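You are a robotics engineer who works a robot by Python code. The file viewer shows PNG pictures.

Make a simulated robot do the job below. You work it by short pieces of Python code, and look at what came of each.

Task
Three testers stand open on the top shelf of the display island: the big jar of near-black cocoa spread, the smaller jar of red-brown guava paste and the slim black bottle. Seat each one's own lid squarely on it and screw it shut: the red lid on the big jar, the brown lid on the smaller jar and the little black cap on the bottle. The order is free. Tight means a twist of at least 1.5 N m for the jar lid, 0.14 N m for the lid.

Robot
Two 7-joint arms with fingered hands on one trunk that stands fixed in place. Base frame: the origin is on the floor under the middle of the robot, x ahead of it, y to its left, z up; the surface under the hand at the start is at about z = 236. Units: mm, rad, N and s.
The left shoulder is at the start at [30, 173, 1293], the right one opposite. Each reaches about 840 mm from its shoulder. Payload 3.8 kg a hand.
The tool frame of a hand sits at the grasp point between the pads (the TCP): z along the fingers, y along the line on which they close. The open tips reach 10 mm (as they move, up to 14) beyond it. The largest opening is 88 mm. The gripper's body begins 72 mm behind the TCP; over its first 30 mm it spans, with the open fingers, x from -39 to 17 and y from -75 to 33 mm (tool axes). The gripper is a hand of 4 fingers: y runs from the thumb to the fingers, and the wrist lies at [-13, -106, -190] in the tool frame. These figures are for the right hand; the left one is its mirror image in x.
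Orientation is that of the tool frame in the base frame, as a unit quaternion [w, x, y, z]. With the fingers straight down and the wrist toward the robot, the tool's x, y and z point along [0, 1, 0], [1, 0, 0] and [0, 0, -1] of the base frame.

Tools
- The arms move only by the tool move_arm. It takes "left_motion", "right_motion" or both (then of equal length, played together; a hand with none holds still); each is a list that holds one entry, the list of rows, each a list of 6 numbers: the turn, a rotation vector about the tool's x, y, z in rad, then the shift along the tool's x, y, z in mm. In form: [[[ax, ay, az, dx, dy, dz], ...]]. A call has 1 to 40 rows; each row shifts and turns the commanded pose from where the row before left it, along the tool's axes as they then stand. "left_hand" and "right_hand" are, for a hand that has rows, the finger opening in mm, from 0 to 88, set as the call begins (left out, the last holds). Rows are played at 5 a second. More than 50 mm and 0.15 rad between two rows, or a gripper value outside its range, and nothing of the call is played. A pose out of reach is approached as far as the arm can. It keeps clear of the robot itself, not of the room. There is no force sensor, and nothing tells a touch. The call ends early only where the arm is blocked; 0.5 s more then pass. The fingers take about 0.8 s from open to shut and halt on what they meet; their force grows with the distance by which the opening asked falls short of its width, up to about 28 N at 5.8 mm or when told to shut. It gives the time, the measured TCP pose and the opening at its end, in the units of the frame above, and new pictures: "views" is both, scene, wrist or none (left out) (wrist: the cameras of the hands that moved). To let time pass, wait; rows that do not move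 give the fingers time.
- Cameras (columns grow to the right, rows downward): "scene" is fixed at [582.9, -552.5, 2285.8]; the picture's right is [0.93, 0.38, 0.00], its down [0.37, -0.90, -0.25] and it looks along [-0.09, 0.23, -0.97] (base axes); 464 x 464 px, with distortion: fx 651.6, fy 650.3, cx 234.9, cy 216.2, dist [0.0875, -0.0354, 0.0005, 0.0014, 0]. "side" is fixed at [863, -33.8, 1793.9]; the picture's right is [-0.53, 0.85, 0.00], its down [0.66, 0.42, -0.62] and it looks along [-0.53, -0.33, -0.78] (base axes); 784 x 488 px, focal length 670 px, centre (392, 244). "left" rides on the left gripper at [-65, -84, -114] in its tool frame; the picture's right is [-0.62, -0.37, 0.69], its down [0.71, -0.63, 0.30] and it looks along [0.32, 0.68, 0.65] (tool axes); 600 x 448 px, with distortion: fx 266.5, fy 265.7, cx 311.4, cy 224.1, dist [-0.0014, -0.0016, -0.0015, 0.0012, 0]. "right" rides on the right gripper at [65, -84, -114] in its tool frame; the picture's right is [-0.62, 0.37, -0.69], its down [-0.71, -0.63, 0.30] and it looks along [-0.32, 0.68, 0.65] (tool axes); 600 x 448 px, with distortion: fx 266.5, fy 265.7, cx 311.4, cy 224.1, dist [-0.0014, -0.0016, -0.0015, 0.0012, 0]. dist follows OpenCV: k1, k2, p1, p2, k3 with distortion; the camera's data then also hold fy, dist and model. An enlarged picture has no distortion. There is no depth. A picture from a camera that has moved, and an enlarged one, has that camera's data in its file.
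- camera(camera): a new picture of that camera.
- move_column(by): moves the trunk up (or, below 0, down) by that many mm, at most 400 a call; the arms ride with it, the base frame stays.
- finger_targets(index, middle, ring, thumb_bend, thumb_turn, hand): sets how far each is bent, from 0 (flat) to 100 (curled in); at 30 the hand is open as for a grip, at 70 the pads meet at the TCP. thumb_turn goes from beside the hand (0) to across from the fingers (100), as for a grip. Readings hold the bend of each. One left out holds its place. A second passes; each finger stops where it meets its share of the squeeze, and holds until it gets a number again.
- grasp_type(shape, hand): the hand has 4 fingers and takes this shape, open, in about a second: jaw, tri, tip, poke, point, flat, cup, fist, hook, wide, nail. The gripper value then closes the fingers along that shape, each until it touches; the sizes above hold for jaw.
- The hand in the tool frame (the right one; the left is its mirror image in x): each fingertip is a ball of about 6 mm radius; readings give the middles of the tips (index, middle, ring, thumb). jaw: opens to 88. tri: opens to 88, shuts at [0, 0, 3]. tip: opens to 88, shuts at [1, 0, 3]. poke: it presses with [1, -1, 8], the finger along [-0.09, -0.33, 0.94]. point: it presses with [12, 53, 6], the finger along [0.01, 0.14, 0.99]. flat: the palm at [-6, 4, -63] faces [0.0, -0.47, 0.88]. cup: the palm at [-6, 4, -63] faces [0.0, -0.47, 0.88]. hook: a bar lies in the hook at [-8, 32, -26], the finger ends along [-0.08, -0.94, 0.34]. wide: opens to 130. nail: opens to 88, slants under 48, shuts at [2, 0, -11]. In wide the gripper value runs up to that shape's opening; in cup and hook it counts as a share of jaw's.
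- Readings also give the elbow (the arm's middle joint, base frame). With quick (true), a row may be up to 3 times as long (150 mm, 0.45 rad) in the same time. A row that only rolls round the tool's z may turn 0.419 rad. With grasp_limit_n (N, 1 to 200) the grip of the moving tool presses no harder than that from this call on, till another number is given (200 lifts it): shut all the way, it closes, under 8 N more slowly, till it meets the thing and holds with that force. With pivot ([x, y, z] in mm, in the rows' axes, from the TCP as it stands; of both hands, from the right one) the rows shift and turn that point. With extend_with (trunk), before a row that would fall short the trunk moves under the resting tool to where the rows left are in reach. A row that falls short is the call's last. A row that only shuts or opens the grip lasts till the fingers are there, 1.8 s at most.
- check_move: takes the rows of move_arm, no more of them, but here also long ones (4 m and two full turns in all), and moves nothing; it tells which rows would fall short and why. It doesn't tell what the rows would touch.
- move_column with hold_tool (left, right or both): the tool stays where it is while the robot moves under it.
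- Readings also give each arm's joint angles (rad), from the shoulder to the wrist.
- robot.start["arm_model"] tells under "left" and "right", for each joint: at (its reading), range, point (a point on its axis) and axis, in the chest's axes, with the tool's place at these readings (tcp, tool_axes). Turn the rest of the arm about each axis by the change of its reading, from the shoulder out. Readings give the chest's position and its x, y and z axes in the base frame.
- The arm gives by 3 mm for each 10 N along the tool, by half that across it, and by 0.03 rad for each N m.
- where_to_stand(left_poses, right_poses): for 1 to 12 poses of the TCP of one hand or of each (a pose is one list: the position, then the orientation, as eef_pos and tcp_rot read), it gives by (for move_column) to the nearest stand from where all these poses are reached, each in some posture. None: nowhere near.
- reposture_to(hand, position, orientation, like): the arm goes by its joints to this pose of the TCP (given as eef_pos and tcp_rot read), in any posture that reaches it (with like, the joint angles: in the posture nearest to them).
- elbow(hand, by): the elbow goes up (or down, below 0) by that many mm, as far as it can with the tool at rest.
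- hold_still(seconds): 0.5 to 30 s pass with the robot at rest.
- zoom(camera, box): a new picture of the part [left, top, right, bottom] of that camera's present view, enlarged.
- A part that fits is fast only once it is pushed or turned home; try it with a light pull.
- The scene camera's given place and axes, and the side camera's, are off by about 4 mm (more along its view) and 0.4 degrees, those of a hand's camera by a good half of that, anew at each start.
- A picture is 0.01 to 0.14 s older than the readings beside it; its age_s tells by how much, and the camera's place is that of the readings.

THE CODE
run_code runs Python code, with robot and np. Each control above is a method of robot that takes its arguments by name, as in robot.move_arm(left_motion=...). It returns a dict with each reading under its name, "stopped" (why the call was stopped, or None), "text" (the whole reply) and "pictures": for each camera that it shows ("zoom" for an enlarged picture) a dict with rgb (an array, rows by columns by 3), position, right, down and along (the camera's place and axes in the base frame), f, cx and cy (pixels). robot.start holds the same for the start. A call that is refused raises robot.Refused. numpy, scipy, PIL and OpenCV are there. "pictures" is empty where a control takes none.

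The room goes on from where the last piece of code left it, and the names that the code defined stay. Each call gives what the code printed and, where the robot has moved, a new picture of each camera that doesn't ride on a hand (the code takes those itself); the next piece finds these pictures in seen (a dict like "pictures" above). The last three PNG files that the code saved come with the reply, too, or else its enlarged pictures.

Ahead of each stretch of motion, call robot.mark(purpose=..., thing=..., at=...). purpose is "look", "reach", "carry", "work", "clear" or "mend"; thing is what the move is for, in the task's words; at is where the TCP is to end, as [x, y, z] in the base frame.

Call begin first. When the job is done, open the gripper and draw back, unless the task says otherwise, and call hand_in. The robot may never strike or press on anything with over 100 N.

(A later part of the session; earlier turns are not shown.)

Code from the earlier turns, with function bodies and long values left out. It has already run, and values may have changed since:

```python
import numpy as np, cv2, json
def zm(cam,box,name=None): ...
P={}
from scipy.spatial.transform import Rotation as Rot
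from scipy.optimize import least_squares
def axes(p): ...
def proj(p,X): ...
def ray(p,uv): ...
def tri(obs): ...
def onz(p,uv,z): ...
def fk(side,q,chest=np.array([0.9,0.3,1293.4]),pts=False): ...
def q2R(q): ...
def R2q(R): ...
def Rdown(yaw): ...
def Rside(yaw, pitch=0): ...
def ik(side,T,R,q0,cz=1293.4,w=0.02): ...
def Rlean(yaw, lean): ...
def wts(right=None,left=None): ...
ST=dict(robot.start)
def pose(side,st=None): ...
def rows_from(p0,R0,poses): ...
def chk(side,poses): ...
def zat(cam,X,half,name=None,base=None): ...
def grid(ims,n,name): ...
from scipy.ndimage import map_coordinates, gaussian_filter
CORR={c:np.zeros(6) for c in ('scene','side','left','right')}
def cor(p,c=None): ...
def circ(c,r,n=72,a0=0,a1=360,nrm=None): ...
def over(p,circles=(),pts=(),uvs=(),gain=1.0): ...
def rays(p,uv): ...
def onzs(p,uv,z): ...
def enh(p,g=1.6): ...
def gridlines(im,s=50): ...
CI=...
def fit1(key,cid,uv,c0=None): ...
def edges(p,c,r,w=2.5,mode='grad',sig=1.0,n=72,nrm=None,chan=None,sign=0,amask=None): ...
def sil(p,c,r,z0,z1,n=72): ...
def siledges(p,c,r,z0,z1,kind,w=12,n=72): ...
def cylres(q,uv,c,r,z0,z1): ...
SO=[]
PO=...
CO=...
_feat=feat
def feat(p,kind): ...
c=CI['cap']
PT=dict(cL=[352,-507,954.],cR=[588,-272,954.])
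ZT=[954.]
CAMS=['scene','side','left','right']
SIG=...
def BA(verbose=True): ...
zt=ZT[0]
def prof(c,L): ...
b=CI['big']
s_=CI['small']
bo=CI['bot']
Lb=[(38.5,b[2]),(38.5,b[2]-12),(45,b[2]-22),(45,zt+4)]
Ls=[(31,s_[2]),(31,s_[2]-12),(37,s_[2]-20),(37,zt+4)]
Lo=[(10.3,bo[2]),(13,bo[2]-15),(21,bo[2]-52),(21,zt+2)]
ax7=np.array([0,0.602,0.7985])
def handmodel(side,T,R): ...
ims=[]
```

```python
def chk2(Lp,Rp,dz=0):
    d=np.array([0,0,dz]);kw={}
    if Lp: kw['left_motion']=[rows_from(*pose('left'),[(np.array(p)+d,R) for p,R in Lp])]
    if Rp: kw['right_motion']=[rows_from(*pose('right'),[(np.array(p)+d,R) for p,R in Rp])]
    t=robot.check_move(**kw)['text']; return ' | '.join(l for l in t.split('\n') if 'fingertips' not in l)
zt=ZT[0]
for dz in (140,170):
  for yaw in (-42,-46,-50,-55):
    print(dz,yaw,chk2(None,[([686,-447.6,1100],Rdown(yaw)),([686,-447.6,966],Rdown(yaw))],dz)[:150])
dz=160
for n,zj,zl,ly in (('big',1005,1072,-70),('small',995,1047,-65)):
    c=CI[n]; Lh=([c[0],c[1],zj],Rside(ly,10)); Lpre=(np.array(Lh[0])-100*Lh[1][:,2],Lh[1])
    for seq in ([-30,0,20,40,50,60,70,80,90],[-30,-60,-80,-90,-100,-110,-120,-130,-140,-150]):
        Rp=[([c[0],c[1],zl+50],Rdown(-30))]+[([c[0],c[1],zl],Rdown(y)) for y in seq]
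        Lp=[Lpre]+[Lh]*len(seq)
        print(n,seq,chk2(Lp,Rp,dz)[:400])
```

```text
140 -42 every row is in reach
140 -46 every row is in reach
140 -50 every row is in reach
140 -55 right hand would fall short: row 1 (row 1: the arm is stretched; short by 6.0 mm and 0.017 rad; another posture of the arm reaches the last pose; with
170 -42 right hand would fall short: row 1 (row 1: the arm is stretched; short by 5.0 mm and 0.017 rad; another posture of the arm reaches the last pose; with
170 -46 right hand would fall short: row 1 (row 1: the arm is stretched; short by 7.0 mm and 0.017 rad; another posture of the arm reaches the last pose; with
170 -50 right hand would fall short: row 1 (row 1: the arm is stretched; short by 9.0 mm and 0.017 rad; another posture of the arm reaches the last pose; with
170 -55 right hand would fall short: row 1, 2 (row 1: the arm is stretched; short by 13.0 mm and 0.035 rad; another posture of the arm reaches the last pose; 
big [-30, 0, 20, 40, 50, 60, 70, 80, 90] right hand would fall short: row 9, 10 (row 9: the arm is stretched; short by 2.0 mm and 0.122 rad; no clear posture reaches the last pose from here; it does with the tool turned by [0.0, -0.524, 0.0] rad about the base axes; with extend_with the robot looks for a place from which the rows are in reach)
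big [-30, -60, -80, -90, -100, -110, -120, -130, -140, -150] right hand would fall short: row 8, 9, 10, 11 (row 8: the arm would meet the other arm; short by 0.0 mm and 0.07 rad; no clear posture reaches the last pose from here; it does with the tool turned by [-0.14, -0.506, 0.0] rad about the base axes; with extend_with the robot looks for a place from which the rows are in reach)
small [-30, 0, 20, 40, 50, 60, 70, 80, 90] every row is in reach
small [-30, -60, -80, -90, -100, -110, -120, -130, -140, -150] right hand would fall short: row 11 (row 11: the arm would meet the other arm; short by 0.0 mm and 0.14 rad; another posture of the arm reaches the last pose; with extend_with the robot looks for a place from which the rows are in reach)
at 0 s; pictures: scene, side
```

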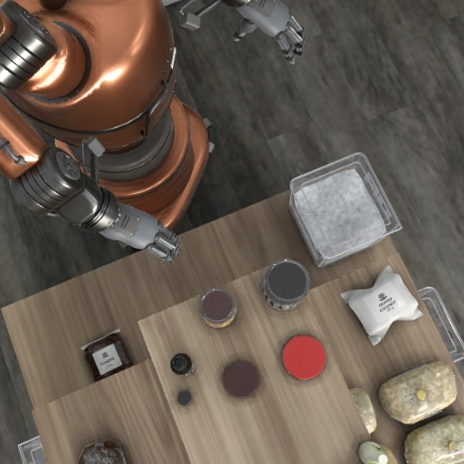

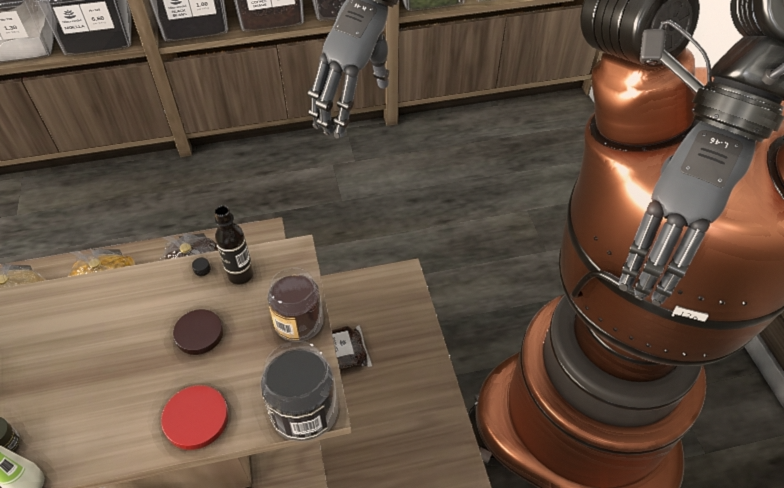

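```python
from scipy.interpolate import CubicSpline, PchipInterpolator
from scipy.spatial.transform import RotationSpline
CMD={s:pose(s) for s in ('left','right')}
CMD={s:(CMD[s][0],Rdown(0)) for s in CMD}
def upd(r):
    ST.update({k:v for k,v in r.items() if k not in('pictures','text')}); return r
def yawof(R): return float(np.degrees(np.arctan2(R[1,1],R[0,1])))
def rep(r=None,sides=('left','right')):
    if r is not None: print('t',r.get('time'),'stopped:',r['stopped'])
    for s in sides:
        p,R=pose(s); pc,Rc=CMD[s]
        print(s,p,'err',(p-pc).round(1),'rot err(base)',Rot.from_matrix(R@Rc.T).as_rotvec().round(4),'w',ST[s+'_grip_width'],'bend',ST[s+'_bend'])
        print('   tips',ST[s+'_fingertips'],'q',ST[s+'_joint angles'],'elbow',ST[s+'_elbow'])
    print('chest',ST['chest position'])
def curve(side,wps,start=None):
    pts=[start or CMD[side]]+[(np.array(p,float),R) for p,R in wps]
    d=[max(np.linalg.norm(b[0]-a[0]),300*np.linalg.norm(Rot.from_matrix(a[1].T@b[1]).as_rotvec()),1e-3) for a,b in zip(pts,pts[1:])]
    s=np.r_[0,np.cumsum(d)];L=s[-1];s=s/L
    fp=PchipInterpolator(s,np.array([p for p,_ in pts])); fr=RotationSpline(s,Rot.from_matrix([R for _,R in pts])) if len(pts)>2 else None
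    def f(t):
        if fr is None: R=pts[0][1]@Rot.from_rotvec(t*Rot.from_matrix(pts[0][1].T@pts[1][1]).as_rotvec()).as_matrix()
        else: R=fr(t).as_matrix()
        return fp(t),R
    return f,L
def ease(n):
    v=np.minimum(1,np.minimum(np.arange(1,n+1),np.arange(n,0,-1))/3.0); return np.minimum(np.cumsum(v)/v.sum(),1.0)
def okrows(rows,step,ang): return all(np.linalg.norm(r[3:])<=step and np.linalg.norm(r[:3])<=ang for r in rows)
def plan(left=None,right=None,step=42,ang=0.14,nmin=1):
    F={s:curve(s,w)[0] for s,w in (('left',left),('right',right)) if w}
    for n in range(nmin,41):
        PS={s:[f(t) for t in ease(n)] for s,f in F.items()}
        if all(okrows(rows_from(*CMD[s],PS[s]),step,ang) for s in PS): return PS
    raise ValueError('too long')
def play(PS,check=True,**kw):
    m={s+'_motion':[rows_from(*CMD[s],PS[s])] for s in PS}
    if check:
        t=robot.check_move(**m)['text']
        if 'every row is in reach' not in t: print(t); raise ValueError('not in reach')
    r=upd(robot.move_arm(**m,**kw))
    for s in PS: CMD[s]=(np.array(PS[s][-1][0],float),PS[s][-1][1])
    if r['stopped']: print('STOPPED',r['stopped'],r['text'])
    return r
def go(left=None,right=None,step=42,ang=0.14,nmin=1,**kw): return play(plan(left,right,step,ang,nmin),**kw)
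robot.mark(purpose='reach',thing='red lid',at=[686,-448,968])
z0=ST['chest position'][2]
r=upd(robot.move_column(by=-130))
for s in CMD: CMD[s]=(CMD[s][0]+[0,0,-130],CMD[s][1])
print(r['text'])
r=upd(robot.grasp_type(shape='wide',hand='right'))
r=upd(robot.grasp_type(shape='wide',hand='left'))
rep(r)
```

```text
time: 2.1
left_eef_pos: [428.9, -34.1, 1198.3]
left_tcp_rot: [0.0, 0.707, 0.707, 0.001]
left_grip_width: 87.7
left_shape: jaw
left_bend: [30.0, 30.0, 30.0, 30.0, 97.0]
left_fingertips: [[-4.6, 48.9, 1.4], [9.3, 50.4, 2.6], [22.8, 49.8, 0.0], [-0.3, -50.4, 1.0]]
left_joint angles: [-0.763, 0.311, -0.044, 1.911, -0.934, 0.831, 1.23]
left_elbow: [129.3, 188.8, 1472.3]
right_eef_pos: [366.6, -386.0, 1157.7]
right_tcp_rot: [0.0, 0.707, 0.707, -0.001]
right_grip_width: 87.9
right_shape: jaw
right_bend: [30.0, 30.0, 30.0, 30.0, 97.0]
right_fingertips: [[4.9, 49.2, 1.6], [-9.1, 50.2, 3.4], [-23.3, 50.2, 0.2], [0.2, -50.2, 1.3]]
right_joint angles: [0.466, -0.159, -0.094, 2.096, 0.161, 0.492, -0.796]
right_elbow: [12.6, -276.7, 1469.8]
trunk travel left (down, up): [-170.0, 420.0]
chest position: [0.3, 0.6, 1163.1]
chest axes: [[1.0, 0.0, -0.0001], [0.0, 1.0, 0.0], [0.0001, 0.0, 1.0]]
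t 3.9 stopped: None
left [ 428.   -32.7 1196.9] err [ 0.7  1.7 -0.6] rot err(base) [ 0.0014 -0.0014  0.    ] w 126.1 bend [14.0, 17.0, 14.0, 0.0, 100.0]
   tips [[-4.9, 69.2, -11.1], [9.2, 69.5, -8.4], [23.2, 69.0, -13.3], [0.0, -69.9, -12.5]] q [-0.763, 0.311, -0.044, 1.911, -0.934, 0.829, 1.23] elbow [129.3, 188.8, 1472.3]
right [ 368.1 -387.6 1156.7] err [ 0.9 -0.7 -0.1] rot err(base) [-0.0014  0.0014  0.    ] w 129.7 bend [13.0, 15.0, 12.0, 0.0, 100.0]
   tips [[5.4, 71.0, -11.7], [-9.4, 71.1, -10.0], [-23.4, 71.1, -14.8], [-0.5, -71.6, -13.2]] q [0.466, -0.159, -0.094, 2.096, 0.162, 0.49, -0.798] elbow [12.6, -276.7, 1469.8]
chest [0.4, 0.5, 1163.0]
at 4 s; pictures: scene, side
```

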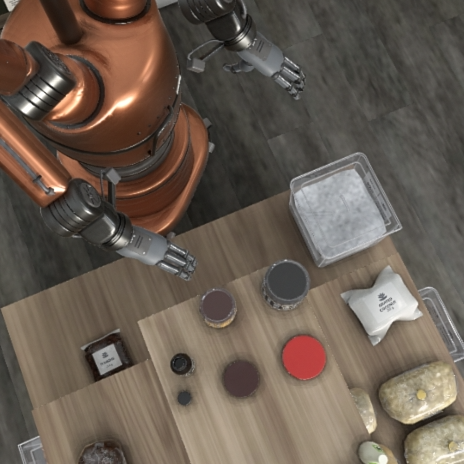

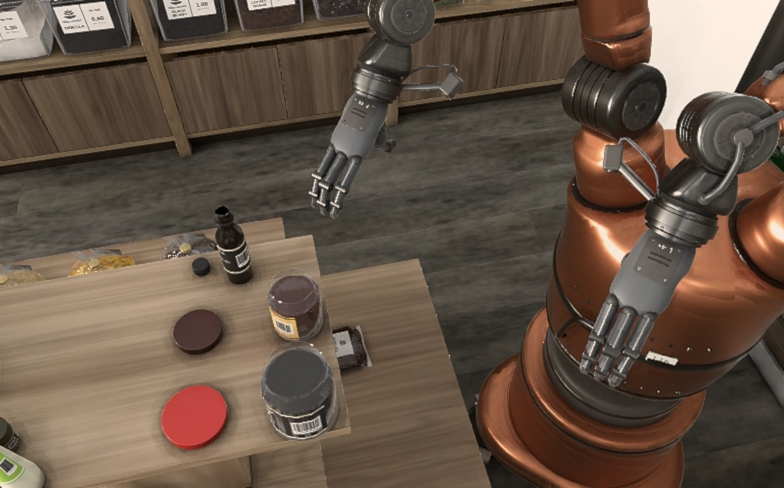

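```python
def snap(cam,X,rad,key):
    b=robot.camera(camera=cam)['pictures'][cam]; b['cam']=cam; P[key+'_full']=b
    q=cor(b);uv=proj(q,X)[0]; dep=(np.array(X)-q['position'])@q['along']; H,W=b['rgb'].shape[:2]
    half=min(max(rad*b['f']/dep,H/12+1),H/2)
    if not(dep>0 and -half<uv[0]<W+half and -half<uv[1]<H+half): print(key,'not in view'); return None
    hw=half*W/H; l=np.clip(uv[0]-hw,0,W-2*hw); t=np.clip(uv[1]-half,0,H-2*half)
    p=zm(cam,[l,t,l+2*hw,t+2*half]); p['cam']=cam; P[key]=p; return p
for n,rad in (('big',75),('small',60),('red',60),('brown',50)): snap('right',CI[n][:3],rad,'r1_'+n)
snap('right',PT['cR'],40,'r1_cR');snap('right',PT['cL'],40,'r1_cL');snap('left',PT['cR'],40,'l1_cR');snap('right',CI['bot'][:3],30,'r1_bot');snap('right',CI['cap'][:3],30,'r1_cap')
def tcp_for(c,R,off): return np.array(c,float)-R@np.array(off,float)
Rr=Rdown(-45); red=CI['red']; big=CI['big']
pr=tcp_for([red[0],red[1],1010],Rr,[-4.5,0,0])
RL=Rside(-70,8); pL=tcp_for([big[0],big[1],1008],RL,[0,0,-6])
Rw=[([540,-440,1135],Rdown(-25)),([pr[0]-22,pr[1]-8,1095],Rdown(-43)),(pr,Rr)]
Lw=[(pL-100*RL[:,2],RL)]
PS=plan(left=Lw,right=Rw)
for (p,R),(p2,R2) in zip(PS['right'],PS['left']):
    th=p+R@[0,-65,0]; cam=p+R@[65,-84,-114]
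    print(p.round(0),round(yawof(R)),'thumb-big',np.linalg.norm(th[:2]-big[:2]).round(0),'cam-big',np.linalg.norm(cam[:2]-big[:2]).round(0),cam[2].round(0),'| L',p2.round(0))
print(robot.check_move(**{s+'_motion':[rows_from(*CMD[s],PS[s])] for s in PS})['text'])
```

```text
[ 378. -391. 1157.] -2 thumb-big 293.0 cam-big 306.0 1271.0 | L [ 431.  -40. 1193.]
[ 399. -400. 1155.] -5 thumb-big 273.0 cam-big 281.0 1269.0 | L [ 439.  -52. 1183.]
[ 431. -412. 1152.] -9 thumb-big 244.0 cam-big 243.0 1266.0 | L [ 451.  -70. 1168.]
[ 463. -423. 1148.] -13 thumb-big 214.0 cam-big 205.0 1262.0 | L [ 463.  -88. 1153.]
[ 495. -431. 1143.] -18 thumb-big 184.0 cam-big 166.0 1257.0 | L [ 475. -106. 1139.]
[ 527. -438. 1137.] -23 thumb-big 155.0 cam-big 127.0 1251.0 | L [ 486. -123. 1124.]
[ 560. -443. 1131.] -28 thumb-big 124.0 cam-big 85.0 1245.0 | L [ 498. -141. 1109.]
[ 598. -447. 1124.] -34 thumb-big 95.0 cam-big 38.0 1238.0 | L [ 510. -159. 1095.]
[ 634. -450. 1114.] -38 thumb-big 77.0 cam-big 14.0 1228.0 | L [ 522. -177. 1080.]
[ 661. -452. 1101.] -42 thumb-big 74.0 cam-big 43.0 1215.0 | L [ 534. -194. 1065.]
[ 675. -452. 1082.] -44 thumb-big 77.0 cam-big 60.0 1196.0 | L [ 546. -212. 1050.]
[ 685. -449. 1050.] -45 thumb-big 78.0 cam-big 70.0 1164.0 | L [ 557. -230. 1036.]
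[ 689. -446. 1024.] -45 thumb-big 77.0 cam-big 74.0 1138.0 | L [ 565. -242. 1026.]
[ 689. -444. 1010.] -45 thumb-big 76.0 cam-big 75.0 1124.0 | L [ 569. -248. 1021.]
every row is in reach
left fingertips at the last pose, as now bent (base frame): [[631.0, -214.0, 1028.0], [631.0, -214.0, 1014.0], [629.0, -208.0, 1001.0], [500.0, -259.0, 1024.0]]
right fingertips at the last pose, as now bent (base frame): [[742.0, -491.0, 1023.0], [733.0, -501.0, 1022.0], [723.0, -511.0, 1026.0], [639.0, -394.0, 1024.0]]
at 4 s; pictures: scene, side, 275_zoom.png, 277_zoom.png, 279_zoom.png
```

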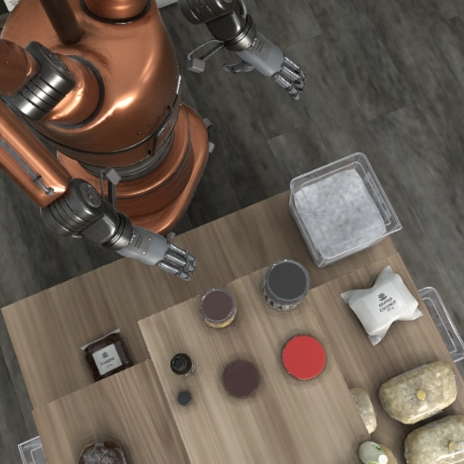

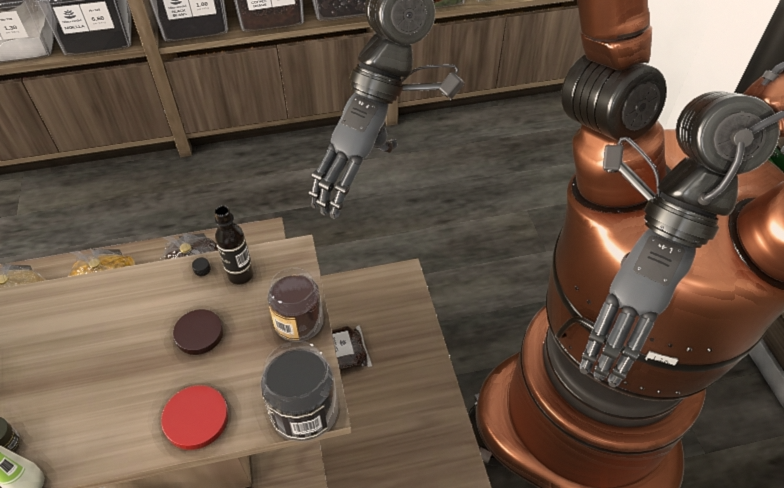

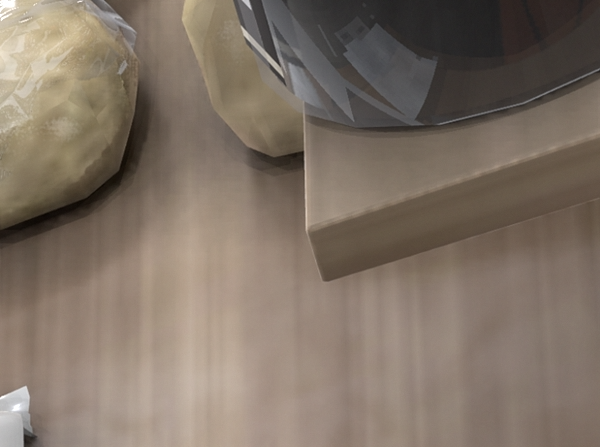

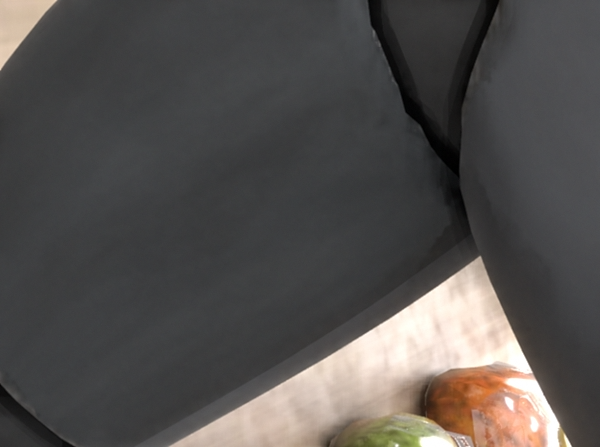

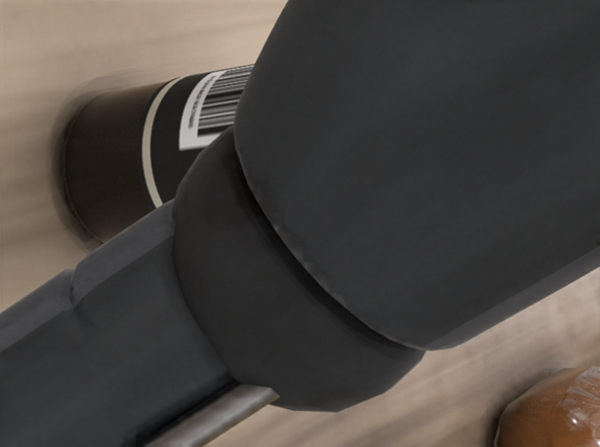

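```python
robot.mark(purpose='reach',thing='red lid, and the big jar to hold',at=[float(v) for v in pr.round(0)])
r=play(PS,right_hand=102,left_hand=120)
rep(r)
snap('right',CI['red'][:3],62,'r2_red');snap('right',CI['big'][:3],70,'r2_big');snap('right',CI['brown'][:3],50,'r2_brown')
snap('left',[big[0],big[1],1030],85,'l2_big');snap('left',PT['cR'],25,'l2_cR');snap('left',CI['small'][:3],50,'l2_small')
def lidc(n,zt=None):
    c=CI[n]; return [(c[:3],c[3]),([c[0],c[1],zt or ZT[0]],c[3])]
rim=lambda n:[(CI[n][:3],CI[n][3])]
grid([P['r2_red_full']['rgb'],P['l2_big_full']['rgb'],over(P['r2_red'],lidc('red')),over(P['l2_big'],rim('big')),over(P['l2_cR'],pts=[PT['cR']]),over(P['l2_small'],rim('small'))],2,'g1.png')
grid([over(P['r1_big'],rim('big')),over(P['r1_small'],rim('small')),over(P['r1_red'],lidc('red')),over(P['r1_brown'],lidc('brown')),over(P['r1_cR'],pts=[PT['cR']]),over(P['r1_cL'],pts=[PT['cL']])],2,'g2.png')
```

```text
t 8.3 stopped: None
left [ 568.9 -246.6 1021. ] err [-0.4  1.2 -0.1] rot err(base) [-0.0031 -0.0025 -0.0047] w 120.0 bend [18.0, 19.0, 17.0, 0.0, 100.0]
   tips [[-4.5, 65.0, -8.8], [8.7, 66.2, -7.1], [23.2, 65.8, -11.0], [0.7, -66.2, -8.1]] q [-0.911, 1.374, -0.513, 1.595, 0.122, -0.977, 1.679] elbow [239.4, -40.2, 1279.2]
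right [ 688.3 -444.7 1012. ] err [-1.  -0.3  2. ] rot err(base) [-0.0045  0.0003  0.0031] w 103.6 bend [26.0, 26.0, 24.0, 2.0, 99.0]
   tips [[4.9, 55.5, -1.7], [-9.5, 57.1, -1.5], [-22.9, 57.0, -3.8], [-0.2, -56.9, -3.4]] q [0.209, 1.105, -0.307, 0.639, -0.466, 0.747, 0.679] elbow [326.1, -283.7, 1245.3]
chest [0.5, 0.4, 1163.3]
r2_big not in view
at 8 s; pictures: scene, side, g1.png, g2.png
```

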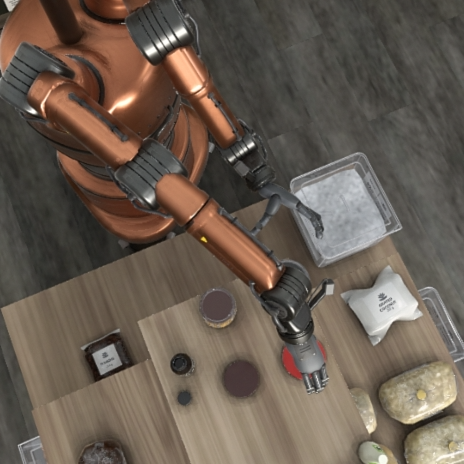

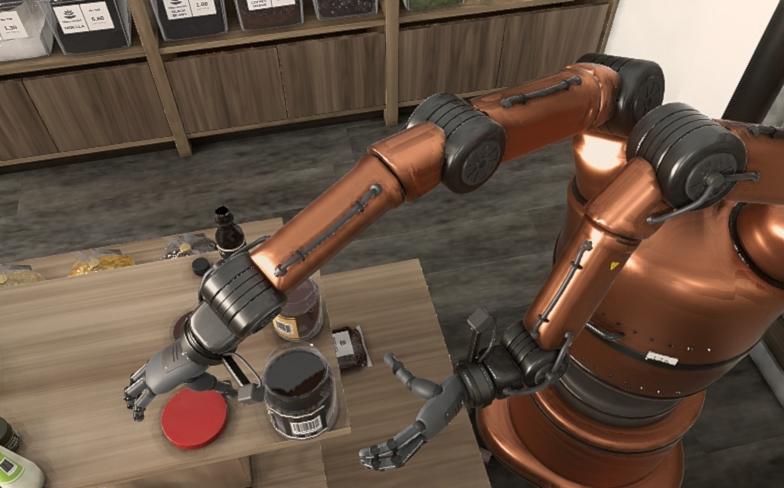

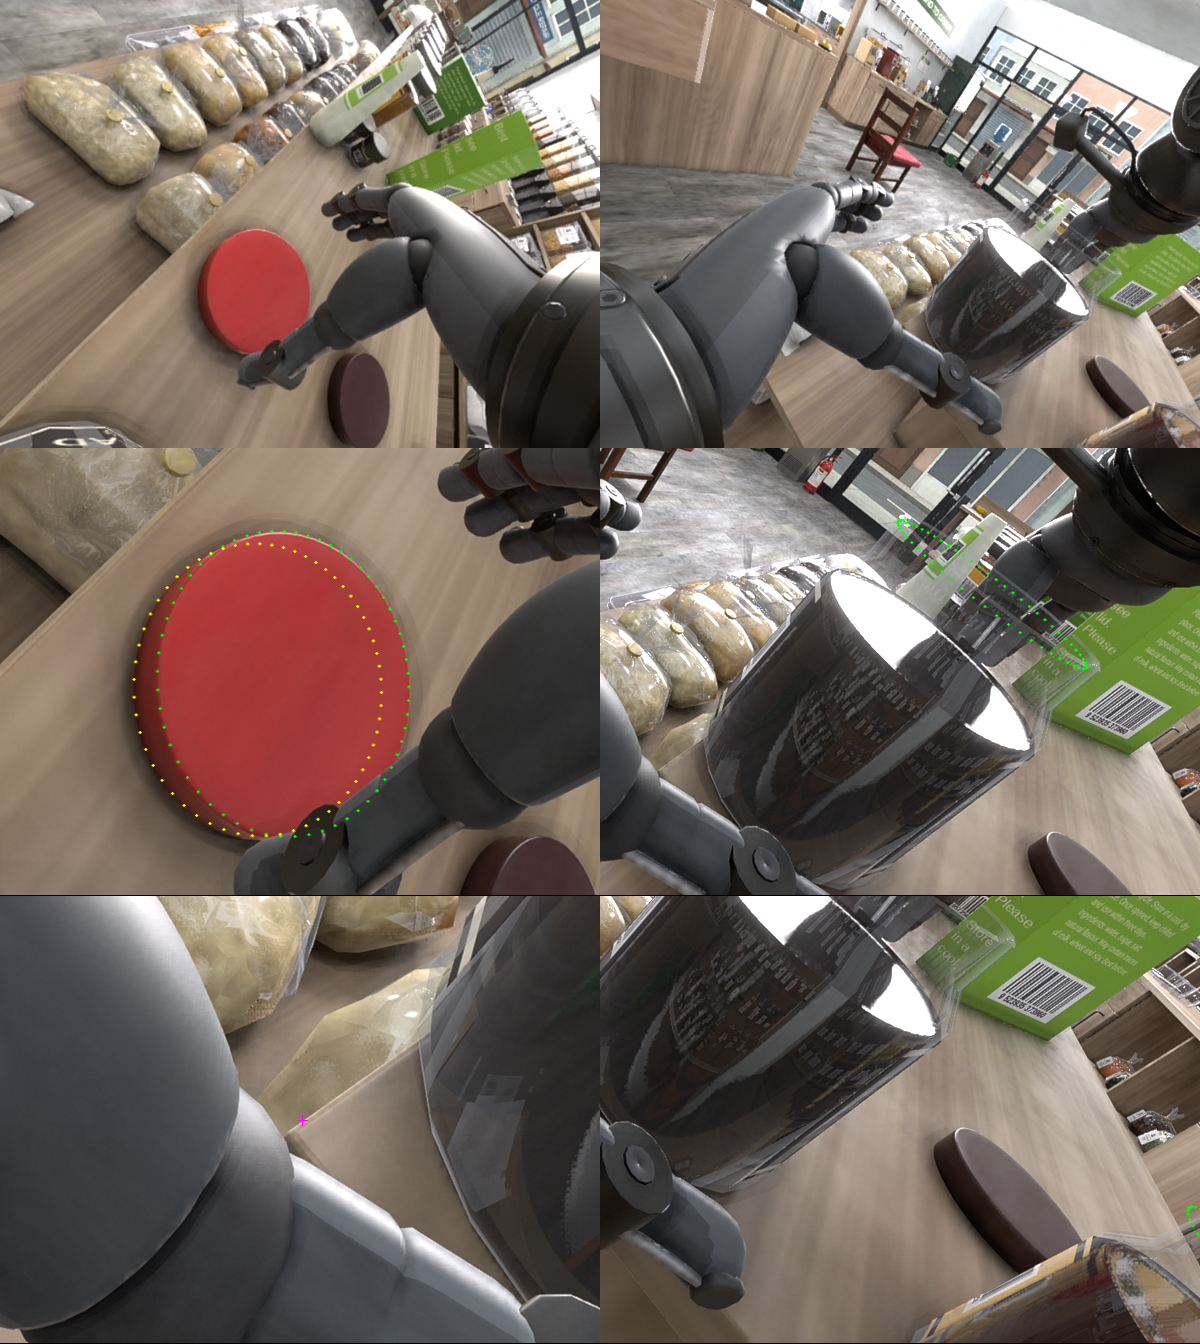

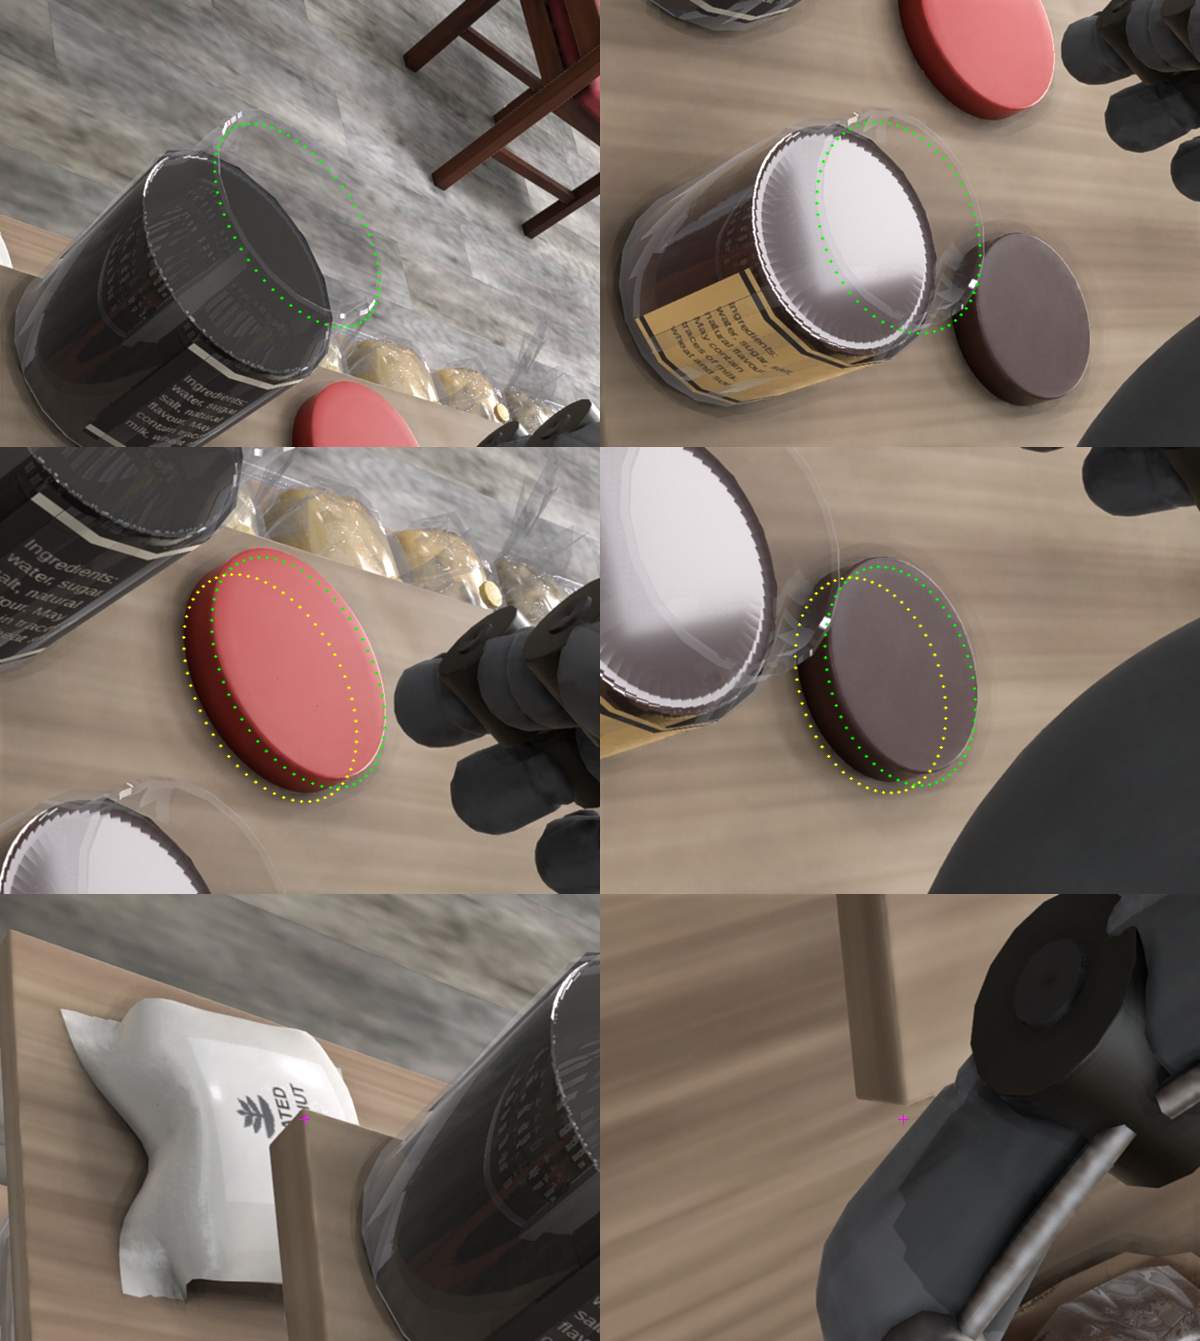

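```python
import inspect
GS=[.7,.7,.7,.002,.002,.002]
GC={}
def BA(verbose=True,show=None):
    cids=sorted({c for _,c,_ in CO}|{c for _,c,_ in SO}); pids=sorted({c for _,c,_ in PO})
    gk=lambda p:(p['cam'],tuple(np.round(p['position'],1)))
    grp=sorted({gk(P[k]) for k,_,_ in CO+SO+PO if P[k]['cam'] in('left','right')})
    x0=np.r_[np.concatenate([CORR[c] for c in CAMS]),ZT[0],np.concatenate([CI[c] for c in cids]),np.concatenate([PT[c] for c in pids]),np.concatenate([GC.get(g,np.zeros(6)) for g in grp])]
    def unpack(x):
        C={c:x[6*i:6*i+6] for i,c in enumerate(CAMS)};zt=x[24];k=25
        ci={c:x[k+4*i:k+4*i+4] for i,c in enumerate(cids)};k+=4*len(cids)
        pt={c:x[k+3*i:k+3*i+3] for i,c in enumerate(pids)};k+=3*len(pids)
        g={c:x[k+6*i:k+6*i+6] for i,c in enumerate(grp)}
        return C,zt,ci,pt,g
    def rob(r,s=1.5): return np.sign(r)*s*np.sqrt(np.log1p((r/s)**2))
    def f(x,det=False):
        C,zt,ci,pt,g=unpack(x);out=[];nm=[];Q={}
        def getq(k):
            if k not in Q:
                p=P[k]; c=C[p['cam']].copy()
                if p['cam'] in('left','right'): c=c+g[gk(p)]
                Q[k]=cor(p,c)
            return Q[k]
        for k,c,uv in CO:
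            v=ci[c];r=cylres(getq(k),uv,v,v[3],v[2],v[2]+1e-3); out.append(rob(r/0.4)*np.sqrt(6/len(r)));nm.append((k,c,np.median(abs(r))))
        for k,c,uv in SO:
            v=ci[c];r=cylres(getq(k),uv,v,v[3],zt,v[2]); out.append(rob(r/0.3)*np.sqrt(8/len(r)));nm.append((k,c,np.median(abs(r))))
        for k,c,uv in PO:
            q=getq(k);r=(proj(q,pt[c])[0]-uv)*np.linalg.norm(pt[c]-q['position'])/q['f']; out.append(rob(r/0.6));nm.append((k,c,np.linalg.norm(r)))
        for c in('cL','cR'): out.append([(pt[c][2]-zt)/0.5])
        for c in CAMS: out.append(C[c]/SIG[c])
        for c in grp: out.append(g[c]/GS)
        return nm if det else np.concatenate(out)
    s=least_squares(f,x0,x_scale='jac',max_nfev=40); C,zt,ci,pt,g=unpack(s.x)
    sd=unpack(np.sqrt(np.diag(np.linalg.pinv(s.jac.T@s.jac))))
    for c in CAMS: CORR[c]=C[c].copy()
    ZT[0]=float(zt);GC.update({k:v.copy() for k,v in g.items()})
    for c in cids: CI[c]=[float(v) for v in ci[c]]
    for c in pids: PT[c]=[float(v) for v in pt[c]]
    if verbose:
        for c in CAMS: print(c,C[c][:3].round(1),np.degrees(C[c][3:]).round(2))
        for c in grp: print('  view',c[0],[float(v) for v in c[1]],g[c][:3].round(1),(1000*g[c][3:]).round(1))
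        print('shelf z',round(zt,1),'+-',round(sd[1],1))
        for c in cids: print(c,ci[c].round(1),'+-',sd[2][c].round(1))
        for c in pids: print(c,pt[c].round(1))
        print([(a,b,round(float(v),2)) for a,b,v in f(s.x,True) if v>0.3])
def addsil(key,cid,kind,w=14,keep=None):
    c=CI[cid]; uv=siledges(P[key],c,c[3],ZT[0],c[2],kind,w=w)
    if keep: uv=np.array([u for u in uv if keep(*u)])
    SO[:]=[s for s in SO if (s[0],s[1])!=(key,cid)]+[(key,cid,uv)]; return over(P[key],uvs=uv,gain=1.3)
ims=[addsil('r1_red','red','red',18),addsil('r1_brown','brown','dark',18,keep=lambda u,v:not(u<260 and v<215)),
addsil('r2_red','red','red',14,keep=lambda u,v:not(u>270 and v>300))]
snap('left',CI['brown'][:3],45,'l2_brown')
ims+=[addsil('r2_brown','brown','dark',16),addsil('l2_brown','brown','dark',18)]
PO+=[('r1_cR','cR',(304,216)),('r1_cL','cL',(305,210)),('l1_cR','cR',(307,231)),('l2_cR','cR',(289,236))]
grid(ims,2,'g1.png')
```

```text
at 8 s; pictures: g1.png
```

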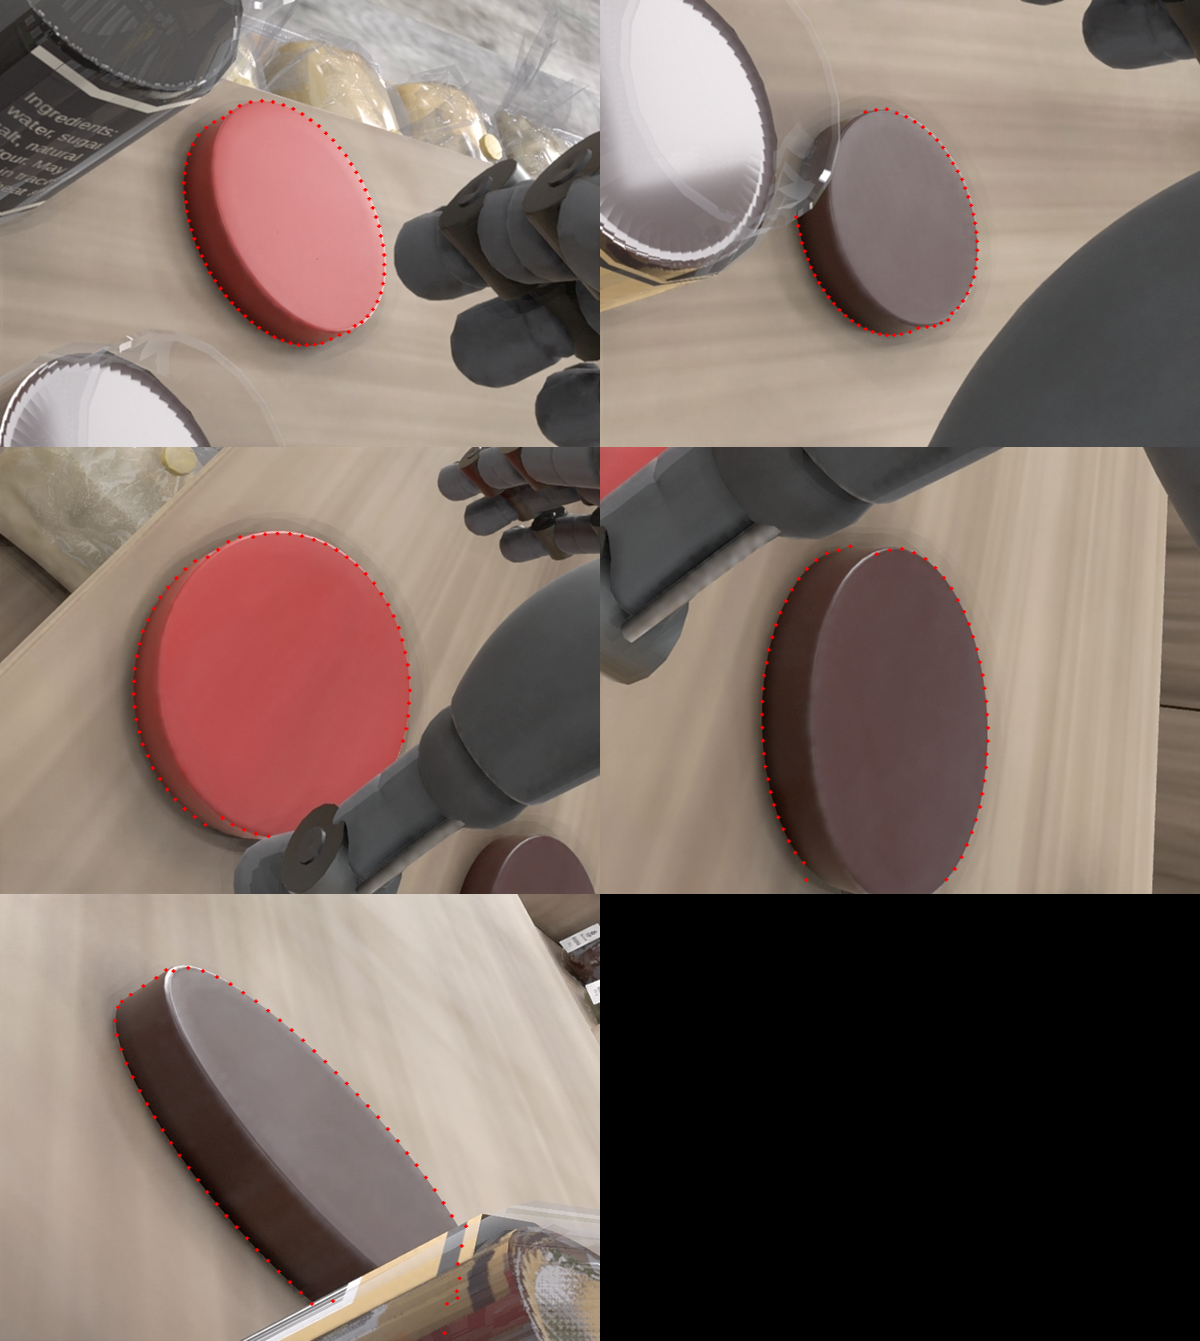

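```python
addsil('l2_brown','brown','dark',18,keep=lambda u,v:v<325 or (u<310))
BA()
_cor=cor
def cor(p,c=None):
    if c is None:
        c=CORR[p['cam']]+GC.get((p['cam'],tuple(np.round(p['position'],1))),0)*(0 if p.get('raw') else 1)
    return _cor(p,c)
def tips(s):
    p,R=pose(s); return [p+R@np.array(t) for t in ST[s+'_fingertips']]
ims=[]
for s in('right','left'):
    T=tips(s)
    for nm,X in (('f',T[1]),('t',T[3])):
        p=dict(snap(s,X,22,'tmp'));p['raw']=True; q=cor(p)
        ims.append(over(p,[(t,6,t-q['position']) for t in T],T,gain=1.5))
grid(ims,2,'g1.png')
grid([over(P['r1_big'],rim('big')),enh(P['r1_big']),over(P['r1_small'],rim('small')),enh(P['r1_small'])],2,'g2.png')
```

```text
scene [ 0.9 -1.   2.3] [ 0.22 -0.02  0.22]
side [-1.5  0.7  2.1] [ 0.11  0.18 -0.19]
left [ 0.5 -0.6  2.5] [ 0.07 -0.09  0.04]
right [-1.2  0.1 -4.4] [ 0.11 -0.03 -0.  ]
  view left [342.7, -97.5, 1441.0] [ 0.2  0.2 -0.1] [-0.5  0.9  0.7]
  view left [343.0, -97.7, 1311.4] [-0.2 -0.2  0. ] [ 0.6 -0.5 -0.7]
  view left [454.6, -177.2, 1100.4] [ 0.1 -0.1  0.3] [ 0.4 -1.1  0.3]
  view right [281.6, -322.5, 1400.1] [-0.1 -0.4 -0. ] [ 2.6  0.3 -0.7]
  view right [283.8, -321.1, 1270.3] [-0.1  0.5 -0.5] [-1.9 -0.1  0.2]
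  view right [675.1, -338.9, 1123.6] [-0.  -0.1  0.1] [ 0.1 -0.4  0.5]
shelf z 959.0 +- 1.4
big [ 600.5 -333.4 1074.9   37.1] +- [1.1 0.8 1.3 0.2]
bot [ 474.2 -548.7 1106.8    9.4] +- [1.  0.9 1.3 0.1]
brown [ 586.4 -530.8  972.    33.8] +- [1.1 0.9 1.4 0.1]
cap [ 498.  -605.   973.7   12.8] +- [1.1 1.  1.5 0.1]
red [ 685.4 -445.9  972.3   41.3] +- [1.1 0.9 1.4 0.1]
small [ 493.7 -423.3 1049.9   29.8] +- [1.  0.8 1.3 0.1]
cL [ 351.3 -504.2  958.7]
cR [ 586.2 -269.   958.7]
[('sd_big', 'big', 0.36), ('r_big', 'big', 0.35), ('sc_big', 'big', 0.35), ('sc_small', 'small', 0.52), ('sc_red', 'red', 0.33), ('r_shelfL', 'cL', 0.35), ('sd_shelfL', 'cL', 0.31), ('sc_shelfL', 'cL', 0.91), ('r_big', 'cR', 0.52), ('sc_big', 'cR', 0.53)]
at 8 s; pictures: g1.png, g2.png
```

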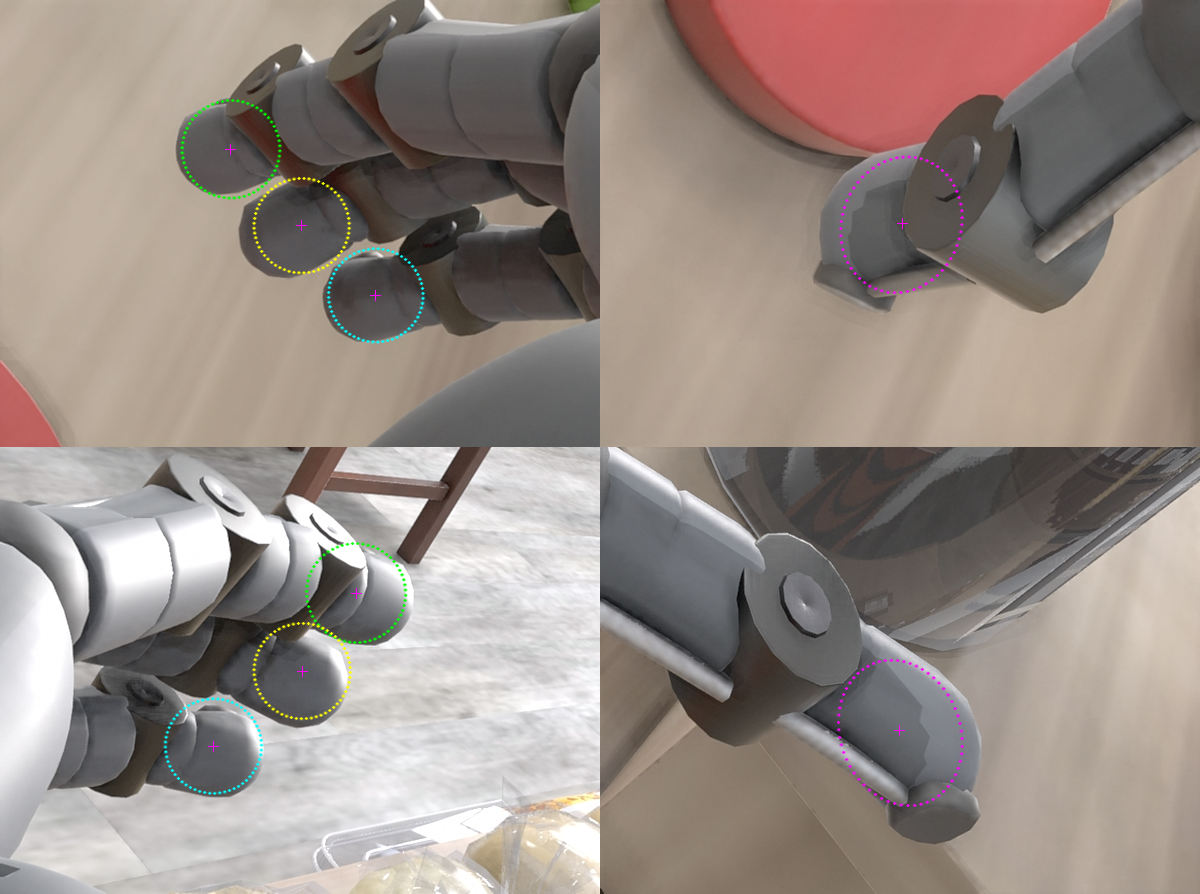

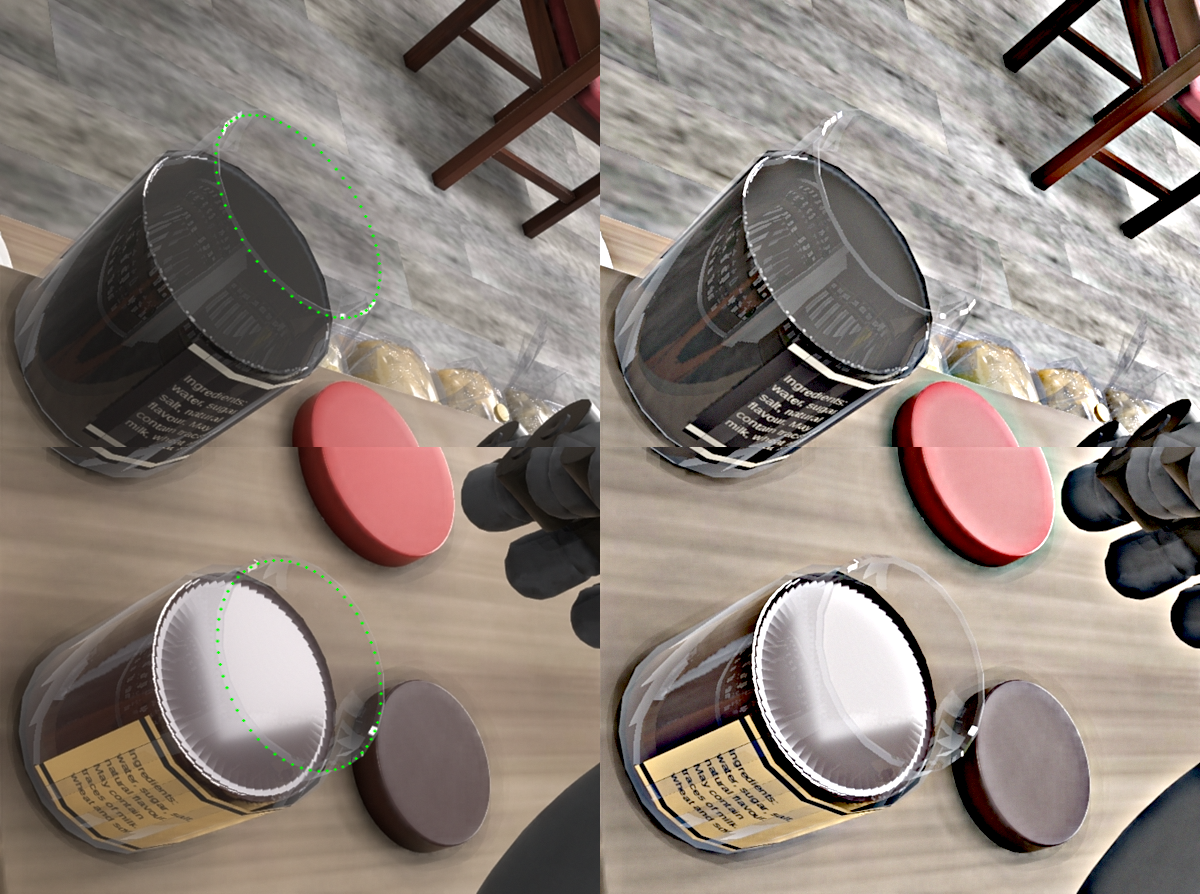

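```python
r=robot.camera(camera='right'); print(r['text']); print(r.keys())
p=r['pictures']['right']
MR=np.array([[-0.62,0.37,-0.69],[-0.71,-0.63,0.30],[-0.32,0.68,0.65]])
# nominal mount from the start data
MOUNT={}
for s in('left','right'):
    T,R=pose(s,robot.start); b=robot.start['pictures'][s]; MOUNT[s]=(R.T@(b['position']-T),axes(b)@R); print(s,MOUNT[s][0].round(1),MOUNT[s][1].round(4))
def campose(s,b=None):
    b=b or robot.camera(camera=s)['pictures'][s]
    R=np.linalg.inv(axes(b))@MOUNT[s][1]; U,_,Vt=np.linalg.svd(R); R=U@Vt
    return np.array(b['position'])-R@MOUNT[s][0],R
for s in('left','right'):
    T,R=campose(s); print(s,T.round(1),(T-CMD[s][0]).round(1),Rot.from_matrix(R@CMD[s][1].T).as_rotvec().round(4))
```

```text
taken
dict_keys(['stopped', 'text', 'taken', 'pictures'])
left [ -62.9  -84.4 -113.7] [[-0.6209 -0.3687  0.6919]
 [ 0.7146 -0.6291  0.3059]
 [ 0.3225  0.6843  0.654 ]]
right [  64.2  -85.8 -113.3] [[-0.6223  0.3664 -0.6917]
 [-0.7125 -0.6313  0.3064]
 [-0.3244  0.6835  0.6539]]
left [ 569.2 -246.3 1022.1] [-0.2  1.5  1. ] [-0.0003  0.0014 -0.003 ]
right [ 690.6 -445.4 1010.8] [ 1.4 -1.   0.8] [-0.0046  0.0029  0.006 ]
at 8 s; pictures: none, as the robot has not moved
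```

```python
MOUNT['right']=(np.array([65,-84,-114.]),MOUNT['right'][1]);MOUNT['left']=(np.array([-65,-84,-114.]),MOUNT['left'][1])
red=CI['red']; big=CI['big']
pr=tcp_for([red[0],red[1],969.0],Rr,[-4.5,0,0])
pL=tcp_for([big[0],big[1],1008],RL,[0,0,-6])
robot.mark(purpose='reach',thing='red lid, and the big jar to hold',at=[float(v) for v in pr.round(0)])
r=go(left=[(pL,RL)],right=[(pr,Rr)],step=24,right_hand=96)
rep(r)
snap('right',CI['red'][:3],62,'r3_red');snap('left',[big[0],big[1],1030],85,'l3_big')
snap('side',CI['red'][:3],75,'s3_red');snap('side',[big[0],big[1],1030],95,'s3_big')
T=tips('right');TL=tips('left')
print([t.round(1).tolist() for t in T]); print([t.round(1).tolist() for t in TL])
grid([over(P['r3_red'],lidc('red'),T),over(P['l3_big'],rim('big'),TL),over(P['s3_red'],lidc('red'),T),over(P['s3_big'],rim('big'),TL)],2,'g1.png')
```

```text
t 10.8 stopped: None
left [ 603.8 -338.9 1006.2] err [ 1.2  0.1 -1. ] rot err(base) [-0.0022 -0.0015 -0.0015] w 120.0 bend [18.0, 19.0, 17.0, 0.0, 100.0]
   tips [[-4.5, 65.0, -8.8], [8.7, 66.2, -7.1], [23.2, 65.8, -11.0], [0.7, -66.2, -8.1]] q [-0.894, 1.595, -0.489, 1.079, 0.309, -0.681, 1.531] elbow [245.4, -65.0, 1207.6]
right [ 689.2 -443.   970.2] err [ 0.6 -0.3  1.2] rot err(base) [-0.0045  0.0003  0.0031] w 96.5 bend [28.0, 27.0, 27.0, 16.0, 98.0]
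   tips [[4.6, 54.6, 0.5], [-9.3, 54.1, 0.9], [-23.2, 54.0, -2.0], [0.5, -54.2, -1.3]] q [0.216, 1.155, -0.33, 0.67, -0.473, 0.668, 0.724] elbow [328.2, -282.5, 1228.1]
chest [0.6, 0.4, 1162.8]
[[731.2, -478.2, 969.8], [721.0, -487.7, 969.5], [711.1, -497.5, 972.4], [651.1, -404.4, 971.3]]
[[662.2, -309.1, 1011.9], [663.2, -308.6, 998.6], [660.9, -303.3, 984.8], [538.8, -353.8, 1006.6]]
at 11 s; pictures: scene, side, g1.png
```

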